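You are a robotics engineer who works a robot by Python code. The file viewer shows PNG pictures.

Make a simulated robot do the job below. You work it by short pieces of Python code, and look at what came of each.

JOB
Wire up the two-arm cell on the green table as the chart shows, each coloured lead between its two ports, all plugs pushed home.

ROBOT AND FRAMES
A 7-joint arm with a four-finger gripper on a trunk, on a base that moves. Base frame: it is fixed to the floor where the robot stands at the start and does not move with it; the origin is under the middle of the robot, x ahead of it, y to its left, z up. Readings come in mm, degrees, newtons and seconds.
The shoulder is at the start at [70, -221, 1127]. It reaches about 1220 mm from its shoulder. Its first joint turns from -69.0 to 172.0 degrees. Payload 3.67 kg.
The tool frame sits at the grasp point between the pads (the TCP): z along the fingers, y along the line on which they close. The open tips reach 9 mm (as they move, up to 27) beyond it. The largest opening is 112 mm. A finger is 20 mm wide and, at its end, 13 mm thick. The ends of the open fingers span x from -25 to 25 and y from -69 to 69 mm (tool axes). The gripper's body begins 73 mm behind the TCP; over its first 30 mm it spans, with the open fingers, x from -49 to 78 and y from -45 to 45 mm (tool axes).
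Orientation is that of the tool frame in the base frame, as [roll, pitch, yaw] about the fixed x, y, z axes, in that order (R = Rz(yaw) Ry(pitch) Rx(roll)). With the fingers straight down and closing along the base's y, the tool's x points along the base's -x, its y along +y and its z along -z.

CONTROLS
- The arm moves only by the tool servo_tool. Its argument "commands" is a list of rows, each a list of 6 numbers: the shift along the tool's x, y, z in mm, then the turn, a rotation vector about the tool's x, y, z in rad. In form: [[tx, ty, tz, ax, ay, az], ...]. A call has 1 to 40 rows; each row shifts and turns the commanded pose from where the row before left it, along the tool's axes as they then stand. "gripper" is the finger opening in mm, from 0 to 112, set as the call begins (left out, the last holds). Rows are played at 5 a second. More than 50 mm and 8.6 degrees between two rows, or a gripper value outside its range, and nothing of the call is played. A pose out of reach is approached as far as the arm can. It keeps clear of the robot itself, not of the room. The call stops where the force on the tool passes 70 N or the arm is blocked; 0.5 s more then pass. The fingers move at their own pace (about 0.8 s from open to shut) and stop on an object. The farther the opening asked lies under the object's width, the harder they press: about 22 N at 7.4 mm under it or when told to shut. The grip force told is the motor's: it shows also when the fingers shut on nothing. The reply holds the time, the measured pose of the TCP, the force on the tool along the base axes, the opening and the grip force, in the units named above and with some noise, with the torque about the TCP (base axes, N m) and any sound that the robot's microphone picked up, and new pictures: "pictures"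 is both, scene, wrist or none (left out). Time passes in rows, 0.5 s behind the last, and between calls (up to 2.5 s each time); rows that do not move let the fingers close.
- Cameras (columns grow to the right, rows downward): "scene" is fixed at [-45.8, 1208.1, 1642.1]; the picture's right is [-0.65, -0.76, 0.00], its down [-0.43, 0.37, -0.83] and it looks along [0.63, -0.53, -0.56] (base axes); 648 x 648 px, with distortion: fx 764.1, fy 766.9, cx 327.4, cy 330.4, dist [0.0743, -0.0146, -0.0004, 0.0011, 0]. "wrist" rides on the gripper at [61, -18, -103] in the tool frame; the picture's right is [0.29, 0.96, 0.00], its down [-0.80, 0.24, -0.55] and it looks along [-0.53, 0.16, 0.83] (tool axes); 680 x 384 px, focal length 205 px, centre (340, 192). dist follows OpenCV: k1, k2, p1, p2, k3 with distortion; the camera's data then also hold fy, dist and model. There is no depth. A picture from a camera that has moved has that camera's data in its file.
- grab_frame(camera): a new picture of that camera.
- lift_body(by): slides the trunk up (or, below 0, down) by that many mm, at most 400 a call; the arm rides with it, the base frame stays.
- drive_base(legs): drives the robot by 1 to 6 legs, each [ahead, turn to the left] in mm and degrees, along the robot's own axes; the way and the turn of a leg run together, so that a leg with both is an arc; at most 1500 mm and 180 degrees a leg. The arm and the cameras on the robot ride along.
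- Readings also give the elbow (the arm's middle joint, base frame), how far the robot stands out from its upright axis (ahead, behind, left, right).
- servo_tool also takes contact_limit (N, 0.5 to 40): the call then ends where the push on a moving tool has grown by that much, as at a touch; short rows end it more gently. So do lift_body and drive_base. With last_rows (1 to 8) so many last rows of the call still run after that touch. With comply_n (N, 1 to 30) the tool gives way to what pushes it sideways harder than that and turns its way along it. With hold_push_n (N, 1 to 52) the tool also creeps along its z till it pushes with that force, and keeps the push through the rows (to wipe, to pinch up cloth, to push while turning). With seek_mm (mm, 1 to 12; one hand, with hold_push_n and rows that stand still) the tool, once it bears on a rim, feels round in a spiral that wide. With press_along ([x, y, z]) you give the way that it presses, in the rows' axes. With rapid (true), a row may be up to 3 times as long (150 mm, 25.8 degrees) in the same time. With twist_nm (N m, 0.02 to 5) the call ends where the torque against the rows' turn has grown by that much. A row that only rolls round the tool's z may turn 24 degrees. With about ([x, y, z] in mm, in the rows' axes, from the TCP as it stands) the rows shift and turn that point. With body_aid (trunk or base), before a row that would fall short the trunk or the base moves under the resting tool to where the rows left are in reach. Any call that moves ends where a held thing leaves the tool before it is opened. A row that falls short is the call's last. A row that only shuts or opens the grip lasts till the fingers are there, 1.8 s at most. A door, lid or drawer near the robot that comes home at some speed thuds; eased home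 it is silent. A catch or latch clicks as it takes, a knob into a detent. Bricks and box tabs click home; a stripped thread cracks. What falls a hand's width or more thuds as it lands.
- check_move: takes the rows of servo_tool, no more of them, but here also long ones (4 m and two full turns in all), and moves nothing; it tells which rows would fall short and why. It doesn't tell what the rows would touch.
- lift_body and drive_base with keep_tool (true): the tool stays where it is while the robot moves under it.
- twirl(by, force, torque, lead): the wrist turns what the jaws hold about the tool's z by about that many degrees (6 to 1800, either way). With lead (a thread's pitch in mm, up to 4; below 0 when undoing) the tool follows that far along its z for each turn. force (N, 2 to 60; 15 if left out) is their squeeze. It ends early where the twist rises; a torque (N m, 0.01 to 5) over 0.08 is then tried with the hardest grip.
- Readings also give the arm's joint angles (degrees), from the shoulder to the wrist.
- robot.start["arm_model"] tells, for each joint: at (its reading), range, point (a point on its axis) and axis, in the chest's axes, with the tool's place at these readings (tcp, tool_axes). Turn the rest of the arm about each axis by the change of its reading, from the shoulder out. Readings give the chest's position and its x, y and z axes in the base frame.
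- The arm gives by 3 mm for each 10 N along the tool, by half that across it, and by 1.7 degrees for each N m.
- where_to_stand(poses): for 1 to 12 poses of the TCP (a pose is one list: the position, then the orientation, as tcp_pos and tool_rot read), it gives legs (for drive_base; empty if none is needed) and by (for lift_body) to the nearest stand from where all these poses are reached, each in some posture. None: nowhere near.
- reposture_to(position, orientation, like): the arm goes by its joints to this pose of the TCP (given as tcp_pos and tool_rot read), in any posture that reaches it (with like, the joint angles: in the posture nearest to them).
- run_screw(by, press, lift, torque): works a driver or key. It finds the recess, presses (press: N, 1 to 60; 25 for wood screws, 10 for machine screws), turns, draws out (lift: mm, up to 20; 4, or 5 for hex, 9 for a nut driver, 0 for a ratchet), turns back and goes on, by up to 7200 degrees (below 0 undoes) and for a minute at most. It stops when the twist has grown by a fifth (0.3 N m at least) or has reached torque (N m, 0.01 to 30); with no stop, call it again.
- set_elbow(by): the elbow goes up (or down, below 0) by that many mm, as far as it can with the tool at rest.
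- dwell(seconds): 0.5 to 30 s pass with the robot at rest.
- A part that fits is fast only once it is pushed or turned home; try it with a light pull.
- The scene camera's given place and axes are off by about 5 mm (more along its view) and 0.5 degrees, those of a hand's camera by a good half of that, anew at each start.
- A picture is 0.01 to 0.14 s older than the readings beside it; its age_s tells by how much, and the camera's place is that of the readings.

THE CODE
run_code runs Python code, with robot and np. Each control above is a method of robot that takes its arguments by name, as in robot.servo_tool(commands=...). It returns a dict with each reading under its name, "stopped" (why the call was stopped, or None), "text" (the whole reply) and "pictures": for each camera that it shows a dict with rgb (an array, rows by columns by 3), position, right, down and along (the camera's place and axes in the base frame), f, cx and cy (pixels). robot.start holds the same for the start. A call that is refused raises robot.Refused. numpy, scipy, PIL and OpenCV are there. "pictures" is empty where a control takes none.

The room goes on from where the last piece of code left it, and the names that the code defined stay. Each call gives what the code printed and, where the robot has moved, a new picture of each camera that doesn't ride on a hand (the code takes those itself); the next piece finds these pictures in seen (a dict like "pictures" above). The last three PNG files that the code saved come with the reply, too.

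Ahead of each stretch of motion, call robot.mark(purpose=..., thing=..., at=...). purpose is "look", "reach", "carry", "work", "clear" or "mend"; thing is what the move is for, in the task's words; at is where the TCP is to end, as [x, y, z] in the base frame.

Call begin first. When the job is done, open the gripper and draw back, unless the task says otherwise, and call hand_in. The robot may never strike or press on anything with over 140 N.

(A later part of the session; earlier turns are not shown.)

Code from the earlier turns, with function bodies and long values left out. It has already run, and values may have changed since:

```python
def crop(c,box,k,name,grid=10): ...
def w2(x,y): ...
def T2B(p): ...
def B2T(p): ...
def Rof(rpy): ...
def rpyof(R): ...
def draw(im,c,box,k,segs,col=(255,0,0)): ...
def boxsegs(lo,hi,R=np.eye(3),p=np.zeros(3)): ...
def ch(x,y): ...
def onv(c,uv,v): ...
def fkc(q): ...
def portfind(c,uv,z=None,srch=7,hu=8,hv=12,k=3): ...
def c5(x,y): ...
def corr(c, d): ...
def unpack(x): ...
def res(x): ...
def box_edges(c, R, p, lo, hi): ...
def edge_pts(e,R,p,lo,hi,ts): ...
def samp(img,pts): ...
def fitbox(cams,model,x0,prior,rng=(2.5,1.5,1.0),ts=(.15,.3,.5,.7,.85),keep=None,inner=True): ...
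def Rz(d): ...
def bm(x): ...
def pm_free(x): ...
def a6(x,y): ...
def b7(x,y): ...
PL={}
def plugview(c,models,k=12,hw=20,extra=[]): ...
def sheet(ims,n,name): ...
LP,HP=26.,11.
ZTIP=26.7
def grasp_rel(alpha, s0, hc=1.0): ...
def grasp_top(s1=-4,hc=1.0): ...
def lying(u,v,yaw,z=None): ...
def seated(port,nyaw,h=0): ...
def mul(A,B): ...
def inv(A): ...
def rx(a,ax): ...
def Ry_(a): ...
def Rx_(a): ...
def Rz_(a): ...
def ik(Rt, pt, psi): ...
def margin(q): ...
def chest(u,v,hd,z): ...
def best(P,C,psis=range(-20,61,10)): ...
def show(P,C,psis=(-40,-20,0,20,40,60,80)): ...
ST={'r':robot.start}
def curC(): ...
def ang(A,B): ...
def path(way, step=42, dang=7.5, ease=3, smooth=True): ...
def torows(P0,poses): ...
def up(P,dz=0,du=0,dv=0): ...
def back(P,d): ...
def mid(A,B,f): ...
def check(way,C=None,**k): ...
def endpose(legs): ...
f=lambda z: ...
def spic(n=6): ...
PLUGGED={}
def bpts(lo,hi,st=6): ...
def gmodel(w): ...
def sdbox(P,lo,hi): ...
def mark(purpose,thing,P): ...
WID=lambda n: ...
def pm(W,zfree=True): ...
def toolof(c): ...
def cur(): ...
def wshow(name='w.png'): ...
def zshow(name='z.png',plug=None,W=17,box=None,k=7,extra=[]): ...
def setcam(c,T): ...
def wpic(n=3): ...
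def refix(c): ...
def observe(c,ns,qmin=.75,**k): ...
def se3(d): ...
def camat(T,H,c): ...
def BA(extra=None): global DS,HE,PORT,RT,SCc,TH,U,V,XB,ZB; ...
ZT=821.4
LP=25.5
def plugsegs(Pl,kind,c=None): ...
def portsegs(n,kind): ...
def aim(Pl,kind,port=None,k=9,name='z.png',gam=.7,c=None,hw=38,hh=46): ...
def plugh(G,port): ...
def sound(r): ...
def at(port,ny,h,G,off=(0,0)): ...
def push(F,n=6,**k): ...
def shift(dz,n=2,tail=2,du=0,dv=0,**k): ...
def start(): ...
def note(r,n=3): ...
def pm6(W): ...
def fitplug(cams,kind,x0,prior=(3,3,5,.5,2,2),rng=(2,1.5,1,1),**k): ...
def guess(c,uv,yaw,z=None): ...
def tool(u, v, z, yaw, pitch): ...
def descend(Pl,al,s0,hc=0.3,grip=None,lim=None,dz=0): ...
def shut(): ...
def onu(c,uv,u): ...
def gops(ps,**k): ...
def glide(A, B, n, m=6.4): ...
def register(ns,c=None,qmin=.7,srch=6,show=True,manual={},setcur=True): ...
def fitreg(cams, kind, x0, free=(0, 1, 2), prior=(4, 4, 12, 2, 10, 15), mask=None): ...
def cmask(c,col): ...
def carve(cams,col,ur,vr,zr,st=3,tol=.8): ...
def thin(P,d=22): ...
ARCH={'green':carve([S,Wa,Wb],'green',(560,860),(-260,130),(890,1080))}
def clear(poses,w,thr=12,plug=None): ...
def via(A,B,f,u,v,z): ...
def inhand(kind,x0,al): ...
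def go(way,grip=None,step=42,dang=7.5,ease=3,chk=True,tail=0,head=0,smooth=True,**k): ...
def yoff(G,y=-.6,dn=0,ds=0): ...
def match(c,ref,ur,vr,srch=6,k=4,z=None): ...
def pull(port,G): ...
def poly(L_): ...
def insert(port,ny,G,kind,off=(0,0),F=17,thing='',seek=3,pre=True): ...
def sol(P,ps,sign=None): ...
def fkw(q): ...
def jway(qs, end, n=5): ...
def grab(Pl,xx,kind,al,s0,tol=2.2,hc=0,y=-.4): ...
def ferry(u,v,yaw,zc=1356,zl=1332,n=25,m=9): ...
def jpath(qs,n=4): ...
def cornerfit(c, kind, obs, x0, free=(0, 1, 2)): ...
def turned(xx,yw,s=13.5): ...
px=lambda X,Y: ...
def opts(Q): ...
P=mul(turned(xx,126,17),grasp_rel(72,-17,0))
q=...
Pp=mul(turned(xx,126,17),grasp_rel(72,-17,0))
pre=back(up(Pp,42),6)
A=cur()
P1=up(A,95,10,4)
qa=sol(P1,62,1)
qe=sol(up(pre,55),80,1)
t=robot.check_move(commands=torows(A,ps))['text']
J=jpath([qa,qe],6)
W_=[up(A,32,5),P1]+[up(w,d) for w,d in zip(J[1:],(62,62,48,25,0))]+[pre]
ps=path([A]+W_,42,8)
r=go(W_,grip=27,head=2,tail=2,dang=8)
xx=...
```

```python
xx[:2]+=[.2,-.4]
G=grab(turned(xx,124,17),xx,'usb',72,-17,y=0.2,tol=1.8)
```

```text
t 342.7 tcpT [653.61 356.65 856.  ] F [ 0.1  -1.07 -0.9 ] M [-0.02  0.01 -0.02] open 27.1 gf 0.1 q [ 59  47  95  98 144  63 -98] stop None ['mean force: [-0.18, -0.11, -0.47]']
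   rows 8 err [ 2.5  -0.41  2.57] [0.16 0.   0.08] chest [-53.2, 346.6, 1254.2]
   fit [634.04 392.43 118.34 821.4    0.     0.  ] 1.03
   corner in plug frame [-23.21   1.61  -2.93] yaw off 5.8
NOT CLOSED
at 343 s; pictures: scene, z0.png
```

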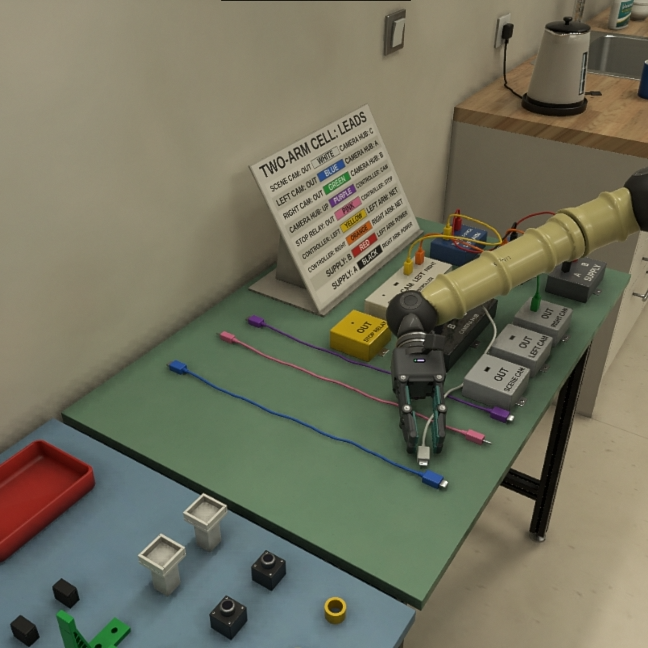

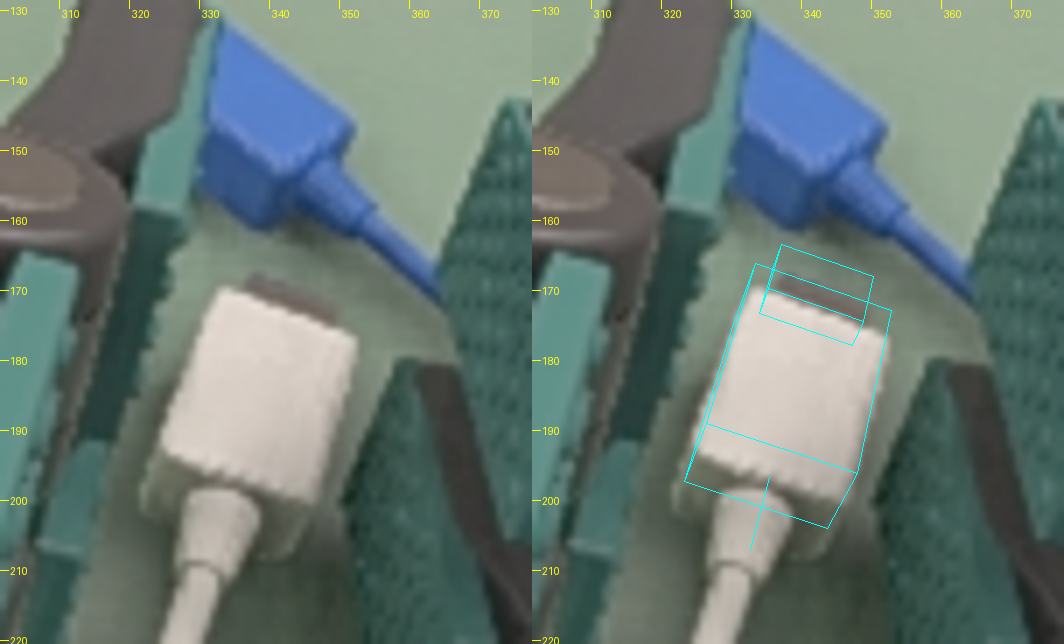

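```python
Pf=lying(634.04,392.43,118.34);box=aim(Pf,'usb',k=7);print(box);px=lambda X,Y:(box[0]+X/7-.5,box[1]+Y/7-.5)
obs=[((0,8.2,5.2),px(219,286)),((0,-8.2,5.2),px(360,338)),((-LP,8.2,5.2),px(157,448)),((-LP,-8.2,5.2),px(316,504)),((-LP,8.2,-5.2),px(138,508)),((-LP,-8.2,-5.2),px(288,562))]
Pl,xx=cornerfit(ST['W'],'usb',obs,xx[:4])
Gm=mul(inv(Pl),cur());c_=Gm[1]+Gm[0]@[-25,0,ZTIP];print(c_)
aim(Pl,'usb',k=7)
```

```text
(302, 129, 378, 221)
   cornerfit [636.44 388.95 116.2  821.4    0.     0.  ] [ 0.5  0.5 -0.8  0.1  1.   0.5 -0.8  0.1  0.7 -0.2 -0.8 -0.7  0.1  0.1 -0. ]
[-19.08   1.36  -2.93]
at 343 s; pictures: z.png
```

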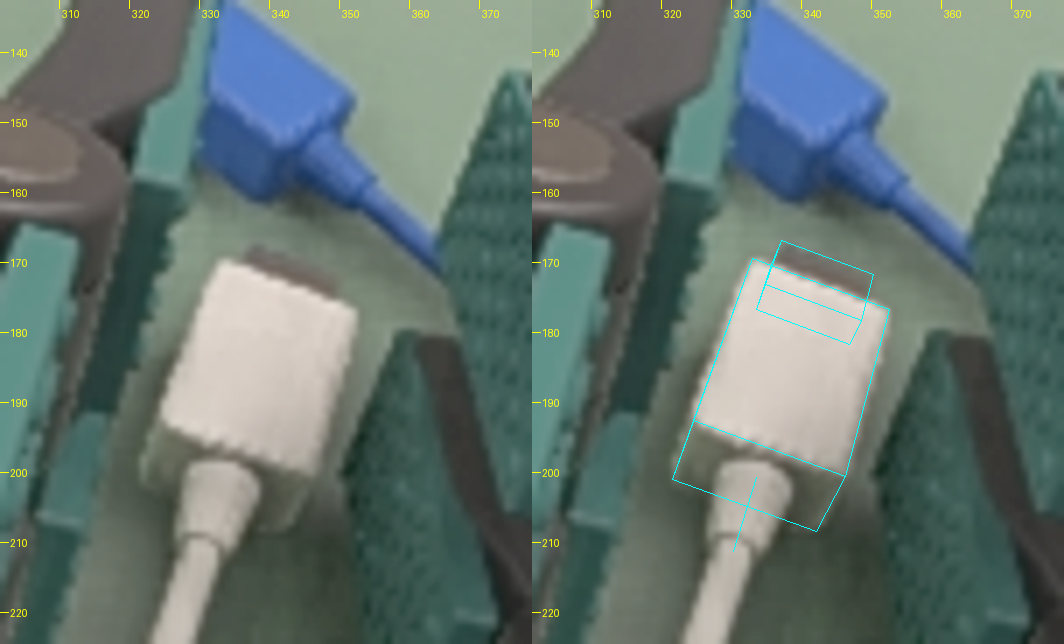

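```python
P=mul(turned(xx,123,17),grasp_rel(72,-17,0.1));ST['cmd']=None
go([P],step=4,ease=0,tail=2)
Gm=mul(inv(Pl),cur());c_=Gm[1]+Gm[0]@[-25,0,ZTIP];print(c_)
aim(Pl,'usb',k=7,name='z0.png')
if abs(c_[0]+17.2)<1.3 and c_[2]<-3.8:
    G=yoff(grasp_rel(72,c_[0],c_[2]+HP/2),.2);shut();aim(mul(cur(),inv(G)),'usb',k=7)
```

```text
t 343.4 tcpT [652.56 359.78 853.9 ] F [0.76 0.09 0.  ] M [-0.02  0.02  0.02] open 27.1 gf 0.1 q [ 59  47  95  98 144  62 -98] stop None ['mean force: [-0.01, 0.12, -0.15]']
   rows 3 err [-1.01  0.89  0.37] [0.17 0.2  0.14] chest [-53.2, 346.7, 1254.2]
[-15.66   0.66  -4.96]
at 343 s; pictures: scene, z0.png
```

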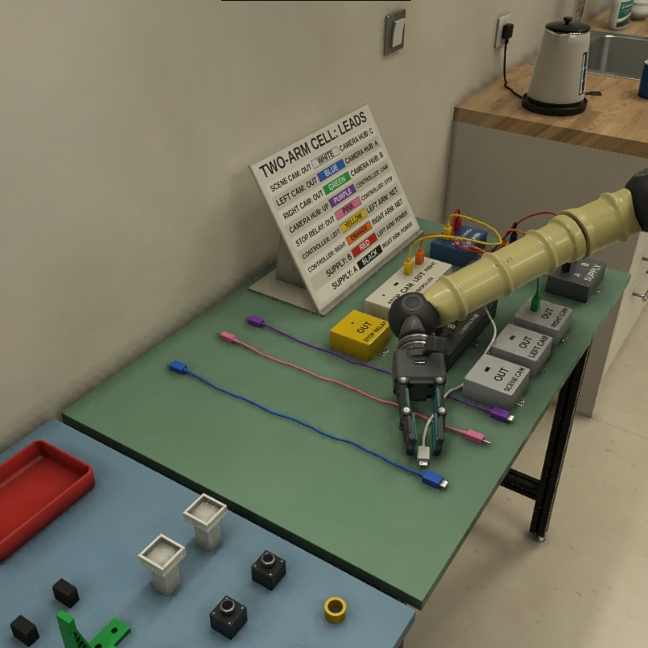

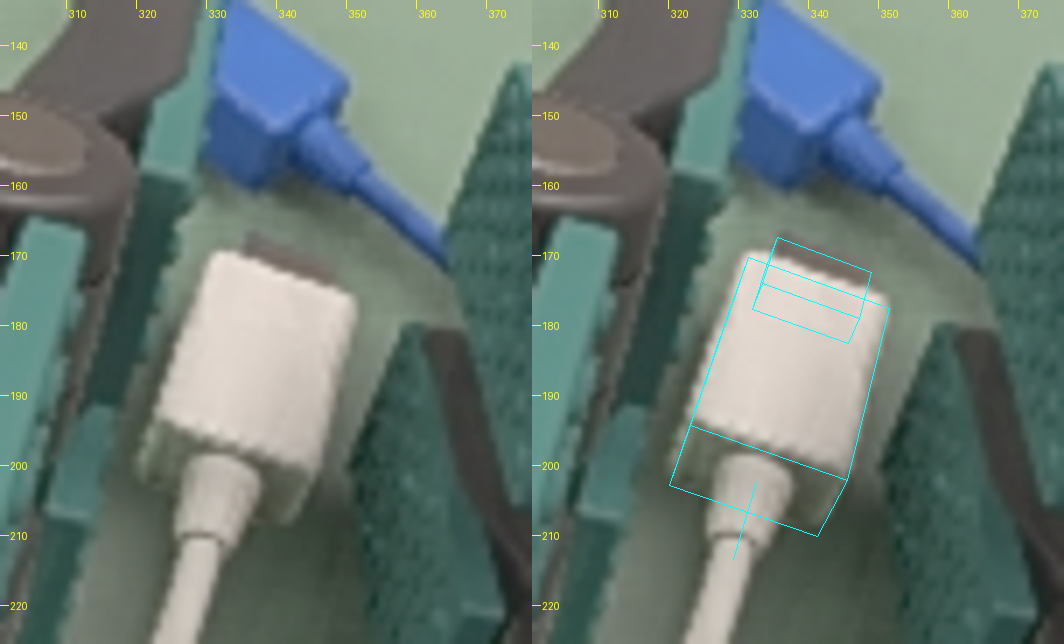

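```python
G=yoff(grasp_rel(72,-16.6,c_[2]+HP/2),.2);shut();aim(mul(cur(),inv(G)),'usb',k=7)
print(clear([at('scene',180,0,G)],18,thr=25))
for ps in (40,55,70,85): print(ps,[None if (q:=sol(at('scene',180,h,G),ps,1)) is None else q.round().astype(int).tolist() for h in (5,100,200)])
```

```text
t 344.2 tcpT [652.64 359.34 853.8 ] F [-0.3  0.4 -0.5] M [ 0.   -0.02 -0.01] open 18.2 gf 21.3 q [ 59  48  95  98 144  61 -98] stop None ['mean force: [-0.14, 0.15, -0.09]']
{('finger', 'scene'): 1.1}
40 [[128, 36, 20, 138, 51, 43, -65], [142, 36, 19, 141, 68, 41, -77], [157, 36, 19, 141, 90, 41, -94]]
55 [[120, 48, 31, 138, 54, 54, -77], [135, 49, 30, 141, 69, 54, -84], [149, 48, 30, 141, 87, 55, -95]]
70 [[106, 58, 50, 138, 55, 66, -86], [120, 59, 48, 141, 68, 68, -90], [135, 59, 48, 141, 84, 70, -96]]
85 [[80, 64, 79, 138, 54, 78, -95], [94, 65, 78, 141, 66, 81, -96], [108, 65, 78, 141, 80, 84, -98]]
at 344 s; pictures: scene, z.png
```

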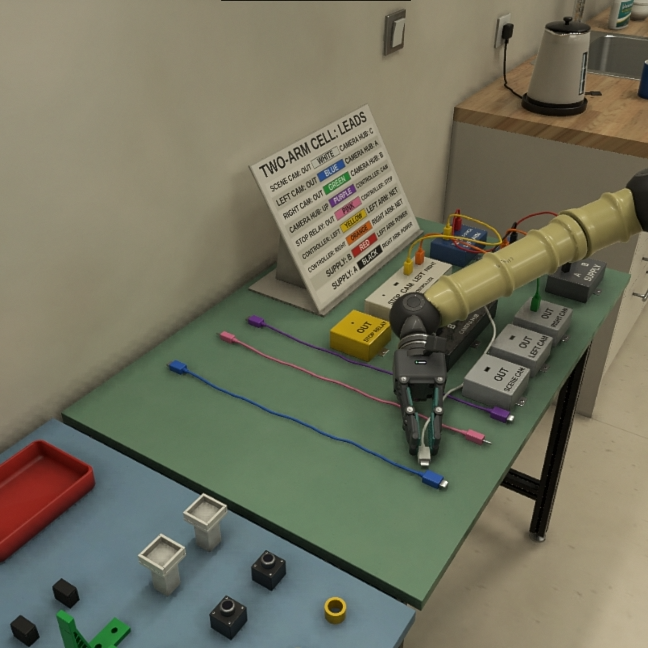

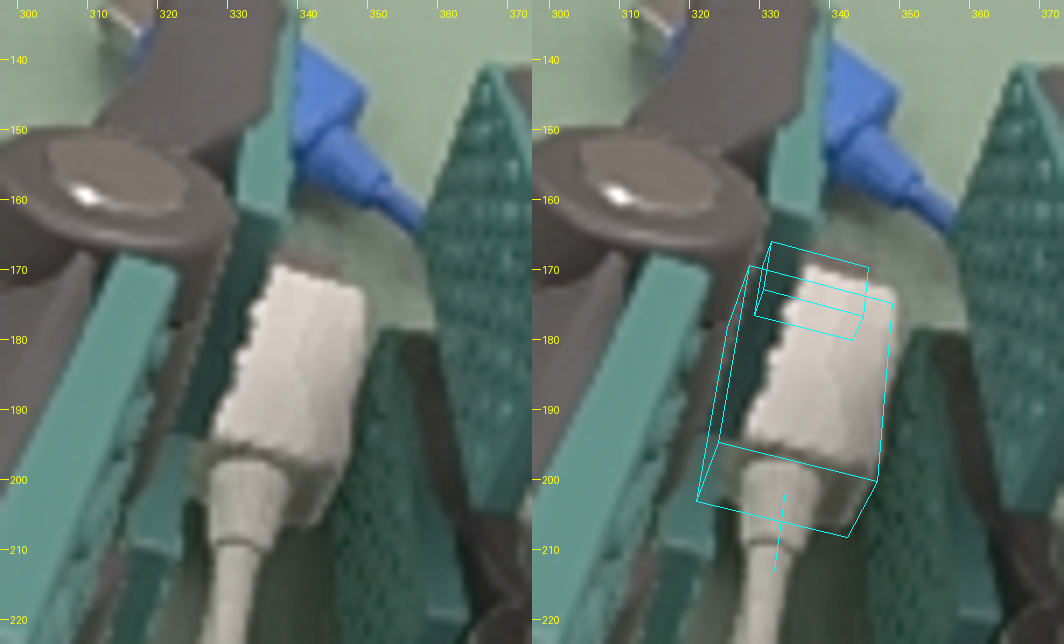

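```python
G=yoff(G,.1,0,1.6)
A=start();B=at('scene',180,17,G);print(B2T(B[1]))
W_=[up(A,25,3,-5),via(A,B,.25,655,320,950),via(A,B,.7,635,235,1000),up(B,55,4,6),B]
print(clear(path([A]+W_,15,4)[2:],18,thr=25,plug=G))
mark('carry','white lead plug to SCENE CAM OUT',at('scene',180,1,G))
r=go(W_,tail=3,step=32)
if r:
    wshow();S=spic(6);crop(S,(370,220,570,420),5,'s.png');aim(mul(cur(),inv(G)),'usb','scene',k=7)
```

```text
[604.61 167.72 913.07]
{('finger', 'scene'): 19.7}
t 348.7 tcpT [602.3  166.49 911.9 ] F [-0.01  0.32 -0.1 ] M [-0.01 -0.02 -0.01] open 18.2 gf 21.5 q [ 83  64  78 140  56  79 -94] stop None ['mean force: [0.14, -0.02, -0.05]']
   rows 22 err [-2.31 -1.24 -1.17] [ 0.14 -0.2   0.43] chest [-52.9, 345.2, 1248.4]
at 349 s; pictures: scene, w.png, s.png, z.png
```

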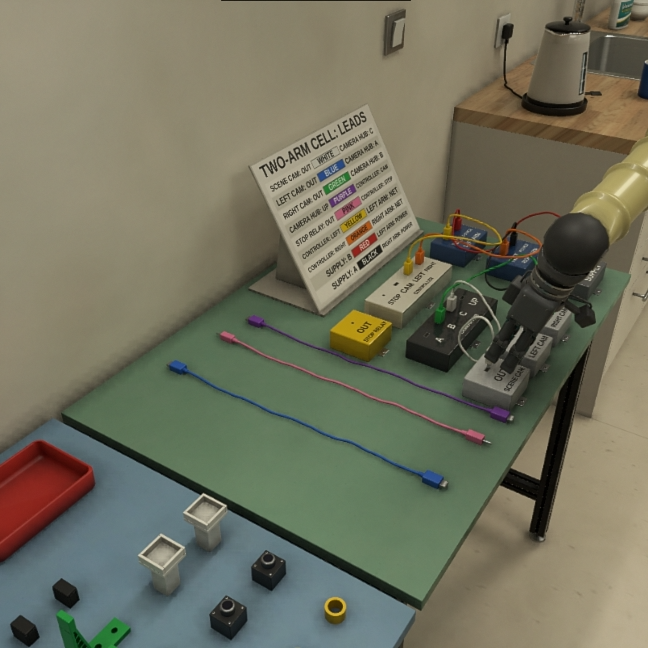

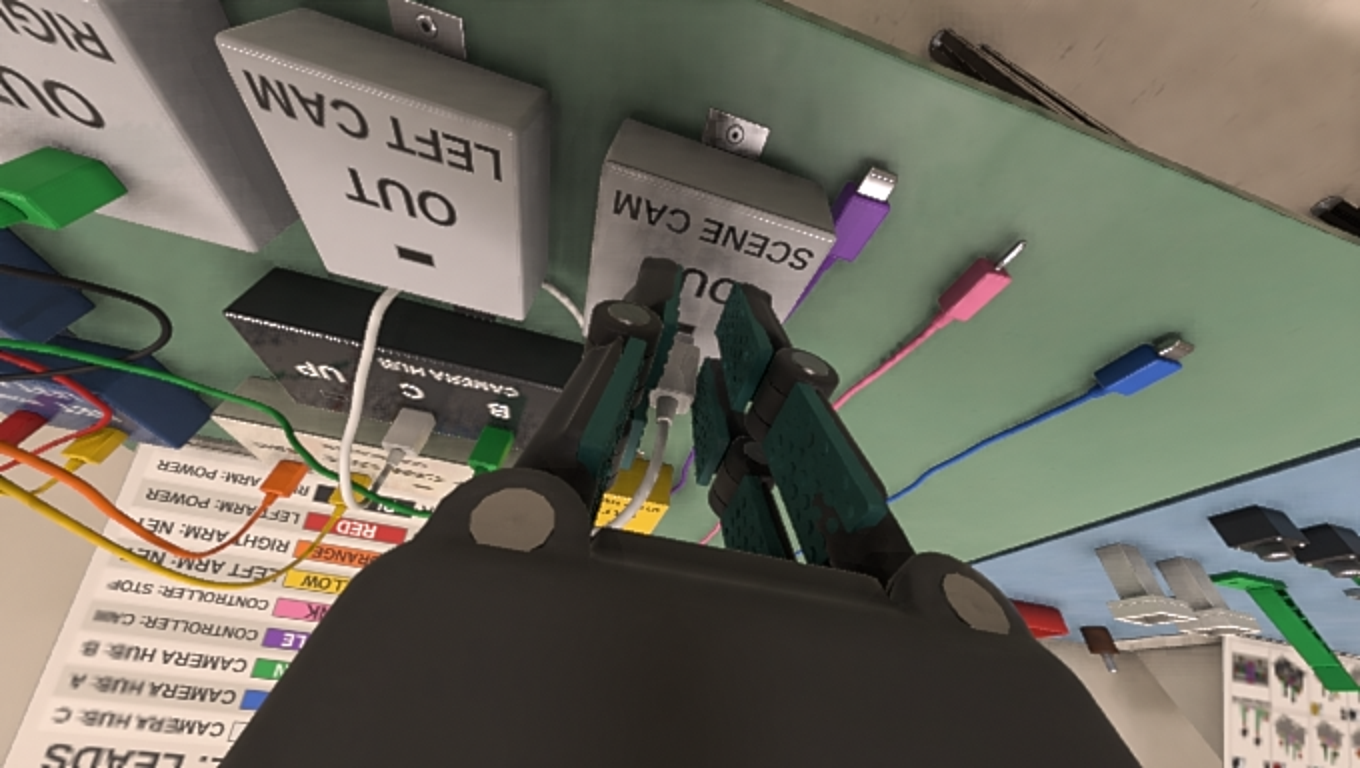

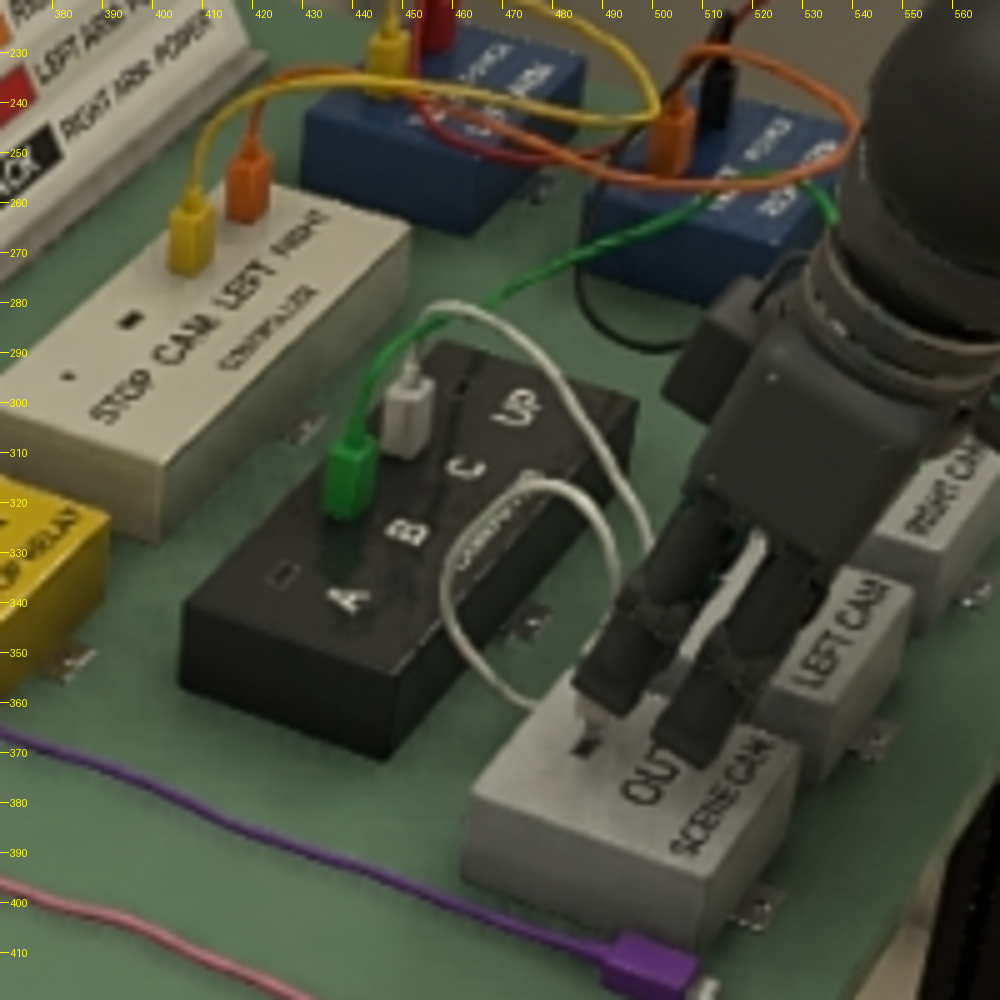

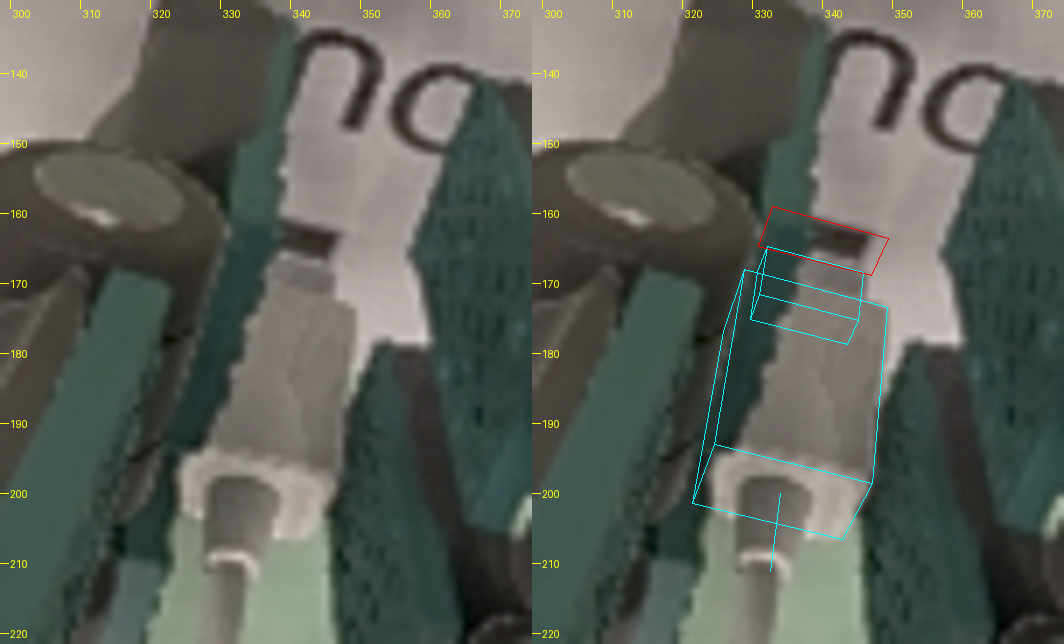

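```python
c=register(['lcam'],srch=4)
ok=insert('scene',180,G,'usb',thing='white lead plug into SCENE CAM OUT')
aim(mul(cur(),inv(G)),'usb','scene',k=7);wshow()
```

```text
lcam [-1.02  0.46] 0.98 
   correction [ 0.86 -0.37  0.1  -0.01 -0.01  0.01] res [-0.  0.]
t 349.7 tcpT [604.55 169.47 906.8 ] F [ 0.39 -0.43  0.  ] M [0.01 0.01 0.03] open 18.2 gf 21.6 q [ 83  64  78 139  55  78 -94] stop None []
   rows 2 err [-0.06  1.75 -0.77] [-0.11 -0.1  -0.04] chest [-52.8, 345.1, 1248.4]
t 354.4 tcpT [602.44 167.28 894.8 ] F [ 0.38 -0.11  1.1 ] M [0.02 0.02 0.03] open 17.9 gf 21.9 q [ 82  64  76 140  50  77 -92] stop stopped in row 3: it sank and bears again, or is held from two sides; the commanded pose is now the measured one ['mean force: [-0.68, -0.04, 6.78]', 'the tool went since the first touch: [-0.8, -2.2, -9.3]', 'heard: snap', 'stopped in row 3: it sank and bears again, or is held from two sides; the commanded pose is now the measured one']
   plug face rel. port [-0.33 -0.27  0.2 ]
t 355.4 tcpT [602.92 167.14 895.2 ] F [-1.21  1.19 -8.3 ] M [0.06 0.31 0.07] open 17.9 gf 21.1 q [ 82  65  76 140  51  77 -93] stop None ['mean force: [-1.54, 2.3, -7.74]']
   plug face rel. port [-0.34 -0.22  0.2 ]
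HOME
at 355 s; pictures: scene, reg.png, z.png, w.png
```

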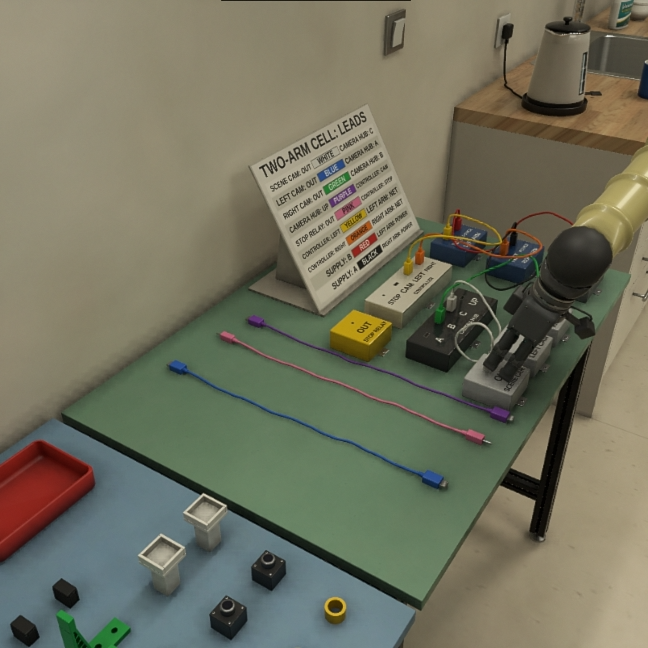

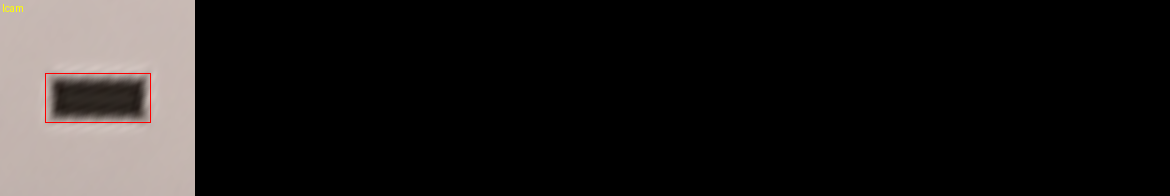

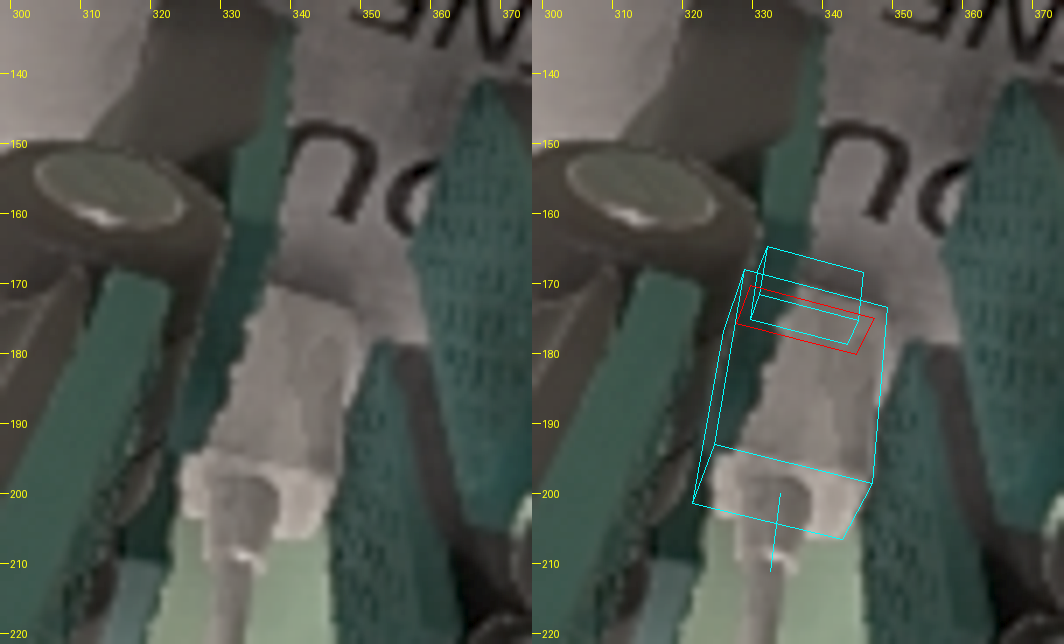

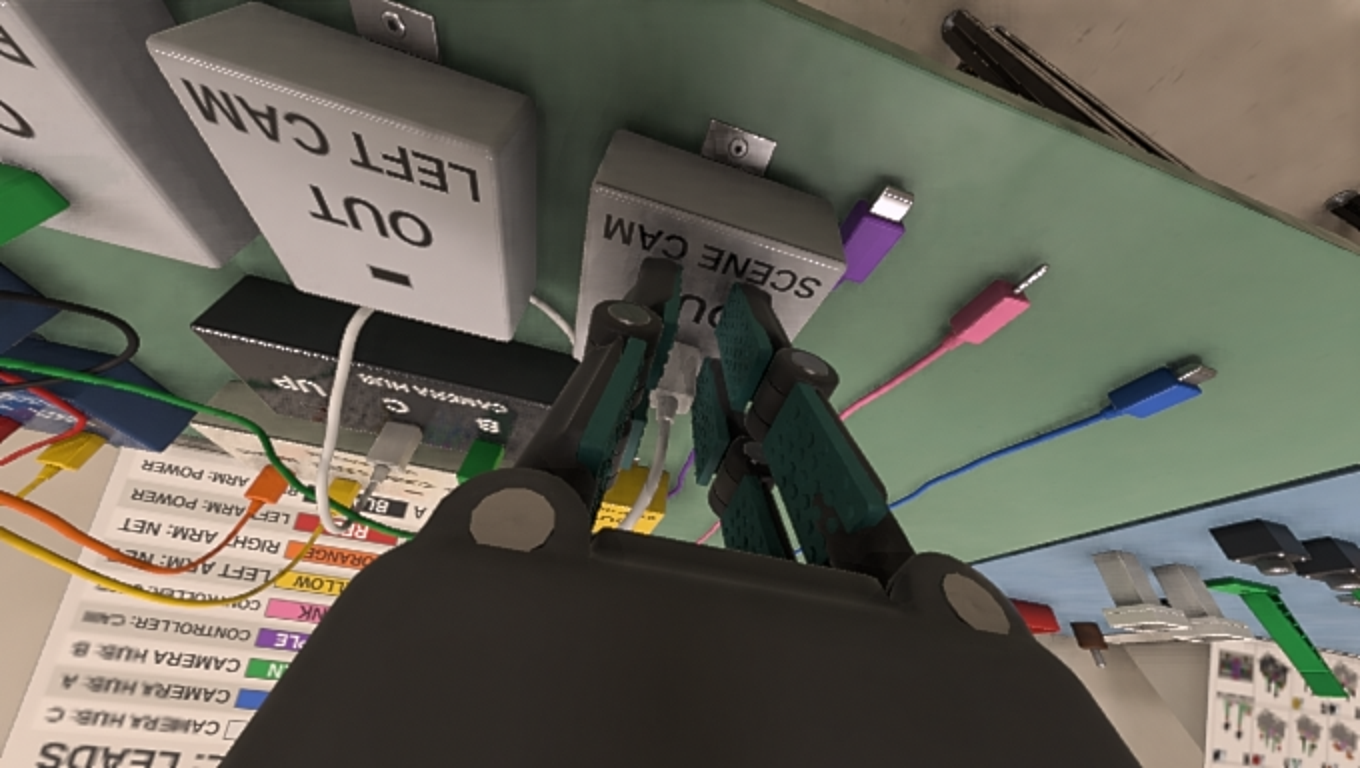

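```python
PLUGGED['scene']='white'
ARCH['white']=poly([(761.6,33,897),(752,33,922),(725,33,925),(690,35,900),(668,45,855),(670,90,826),(690,140,835),(705,150,885),(692,150,930),(660,162,935),(636,168,915),(632,168,897)])
ARCH['green']=poly([(761.5,83.4,897),(760,70,918),(752,33,920),(752,-17,912),(760,-60,903),(755,-108,897),(715,-125,905),(665,-95,925),(636,-58,905),(632,-52,897)])
Pl,xx=fitreg([ST['W']],'usb',np.r_[PL['blue_n'][:3]])
Pl=lying(*(PL['blue_n'][:3]+[1.5,1,0]));Pp=mul(Pl,grasp_rel(72,-17,0));pre=up(Pp,42,6);A=cur()
W_=[up(back(A,22),10),up(back(A,35),42,0,14),via(A,pre,.35,598,285,975),via(A,pre,.85,622,390,945),pre]
ps=path([A]+W_,42,7.5);print(len(ps),clear(path([A]+W_,15,4)[3:],27,thr=25));t=robot.check_move(commands=torows(A,ps))['text'];print(t)
if t.startswith('every'):
    mark('reach','blue lead',Pp)
    r=go(W_,grip=27,head=2,tail=2)
    if r: Pl,xx=fitreg([ST['W']],'usb',np.r_[PL['blue_n'][:3]+[1.5,1,0]]);aim(Pl,'usb',k=7);wshow()
```

```text
fit [594.75 413.94 178.7  821.4    0.     0.  ] 0.59
17 {('finger', 'plug scene'): 21.0, ('finger', 'arch white'): 17.6}
every row is in reach
t 360.5 tcpT [636.23 416.79 899.4 ] F [-0.32 -0.01  0.3 ] M [-0.01 -0.02 -0.03] open 27.2 gf 0.1 q [  73   22   84   80  141  108 -113] stop None ['mean force: [0.16, 0.17, -0.15]']
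   rows 21 err [0.07 0.31 3.97] [-0.19 -0.7   0.4 ] chest [-52.2, 345.7, 1247.3]
   fit [593.46 414.55 180.41 821.4    0.     0.  ] 0.34
at 361 s; pictures: scene, z.png, w.png
```

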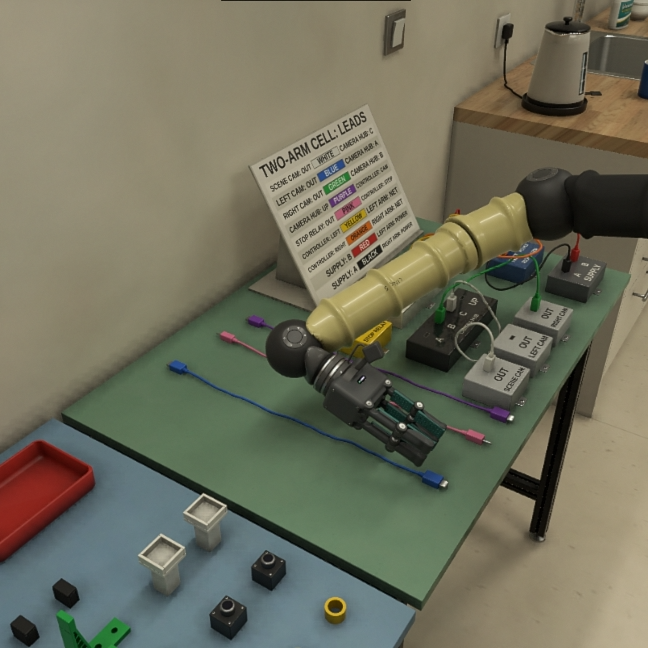

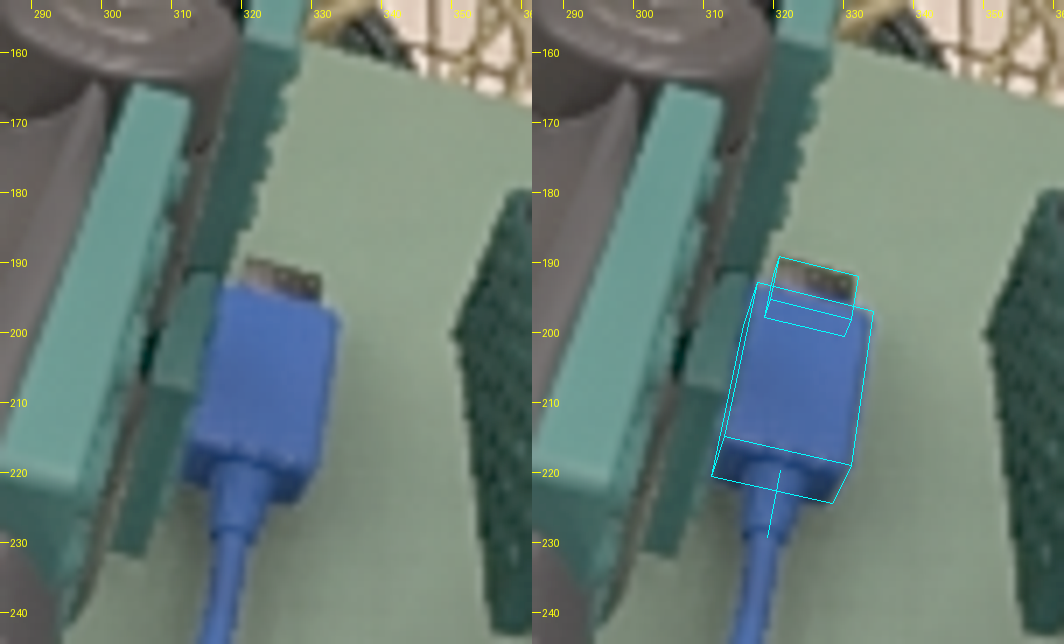

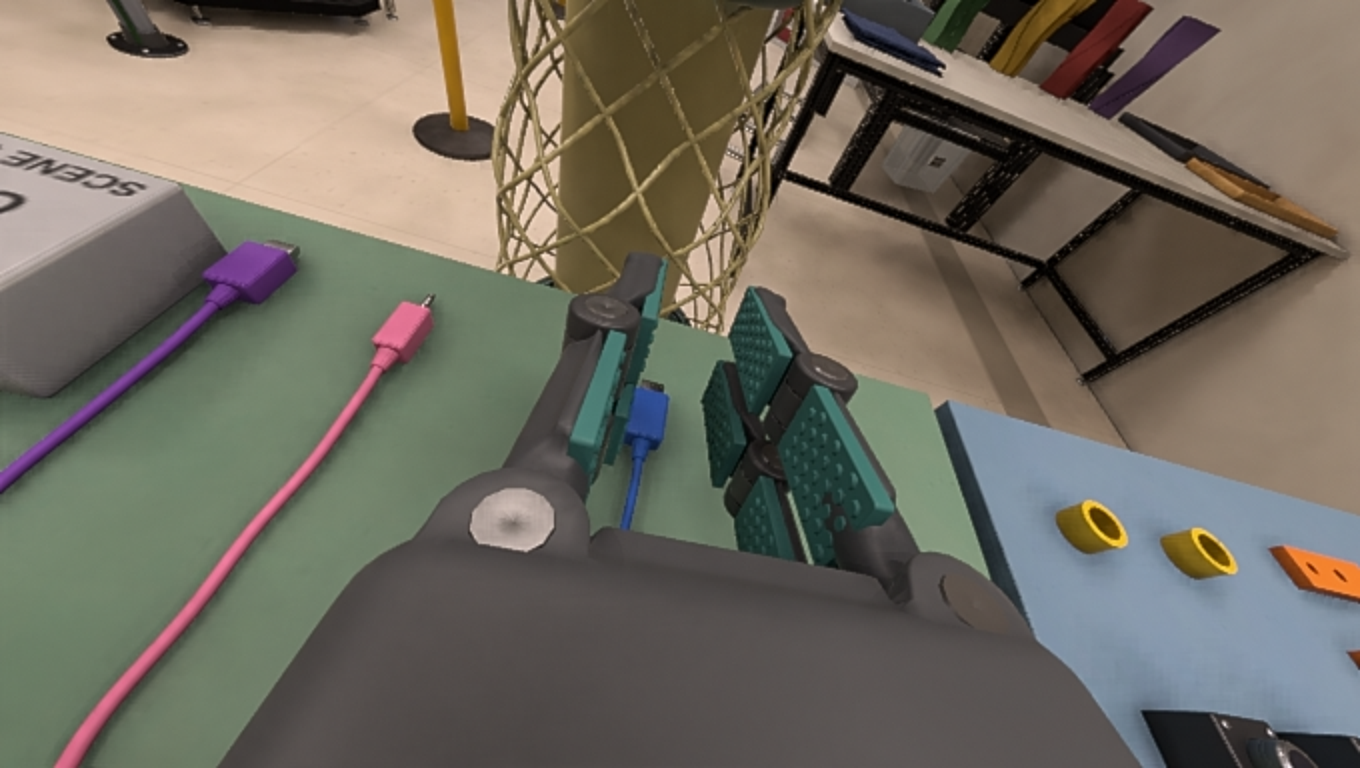

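```python
ST['cmd']=up(cur(),-.5)
G=grab(Pl,xx,'usb',72,-17,y=0.2,tol=1.5)
```

```text
t 362.2 tcpT [628.03 414.12 852.6 ] F [ 0.53  0.37 -0.8 ] M [-0.02  0.01 -0.02] open 27.2 gf 0.0 q [  70   22   83   78  139  107 -115] stop None ['mean force: [0.21, 0.02, -0.37]']
   rows 8 err [-0.09 -0.67 -0.83] [0.25 0.1  0.08] chest [-52.3, 345.9, 1247.3]
   fit [593.06 413.79 181.13 821.4    0.     0.  ] 0.34
   corner in plug frame [-17.25   0.29  -6.3 ] yaw off -0.5
t 363.0 tcpT [628.38 413.91 852.4 ] F [ 0.03  0.1  -0.7 ] M [ 0.   -0.03  0.02] open 18.1 gf 21.3 q [  70   22   83   78  139  107 -116] stop None ['mean force: [0.08, 0.22, -0.24]']
at 363 s; pictures: scene, z0.png, z.png
```

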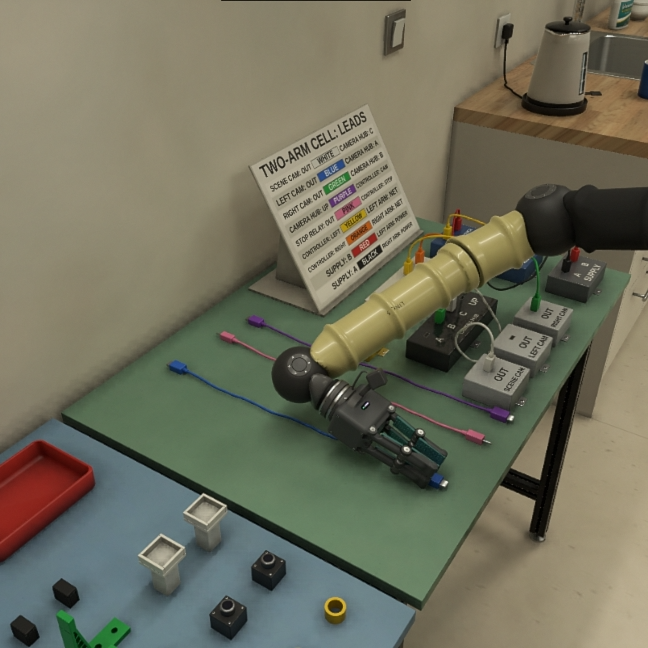

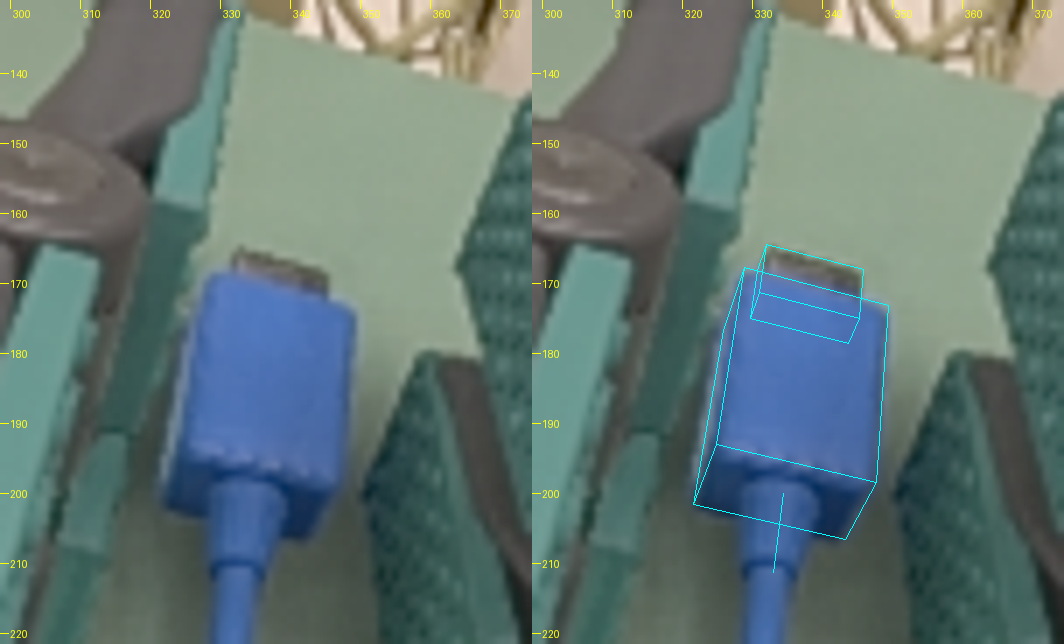

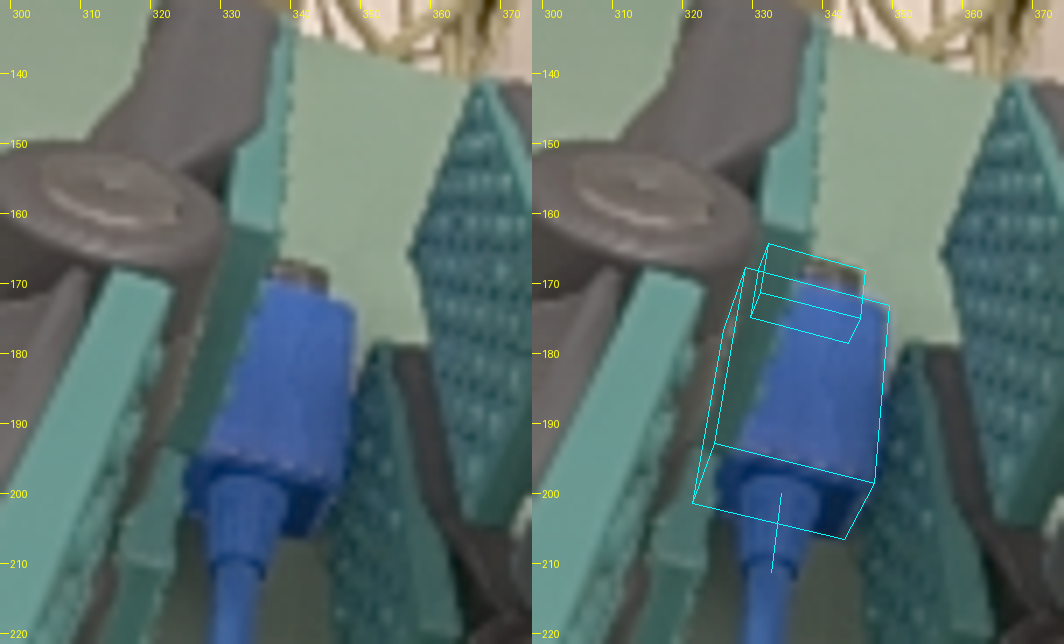

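```python
A=start();B=at('lcam',180,17,G);print(B2T(B[1]))
W_=[up(A,25,0,-2),via(A,B,.22,622,365,945),via(A,B,.6,622,235,1015),via(A,B,.93,610,100,1005),up(B,45,0,3),B]
print(clear(path([A]+W_,15,4)[2:],18,thr=25,plug=G))
mark('carry','blue lead plug to LEFT CAM OUT',at('lcam',180,1,G))
r=go(W_,tail=3,step=30)
if r:
    wshow();S=spic(6);crop(S,(200,260,580,460),3,'s.png');aim(mul(cur(),inv(G)),'usb','lcam',k=7)
```

```text
[606.11  57.35 912.12]
{('finger', 'lcam'): 18.8}
t 367.5 tcpT [606.71  57.41 909.9 ] F [-0.45  0.24  0.9 ] M [0.   0.01 0.01] open 18.1 gf 21.7 q [  85   80   76  138   58   71 -110] stop None ['mean force: [0.24, -0.1, -0.46]']
   rows 22 err [ 0.6   0.06 -2.22] [-0.28  0.2  -0.23] chest [-52.1, 344.2, 1247.2]
at 368 s; pictures: scene, w.png, s.png, z.png
```

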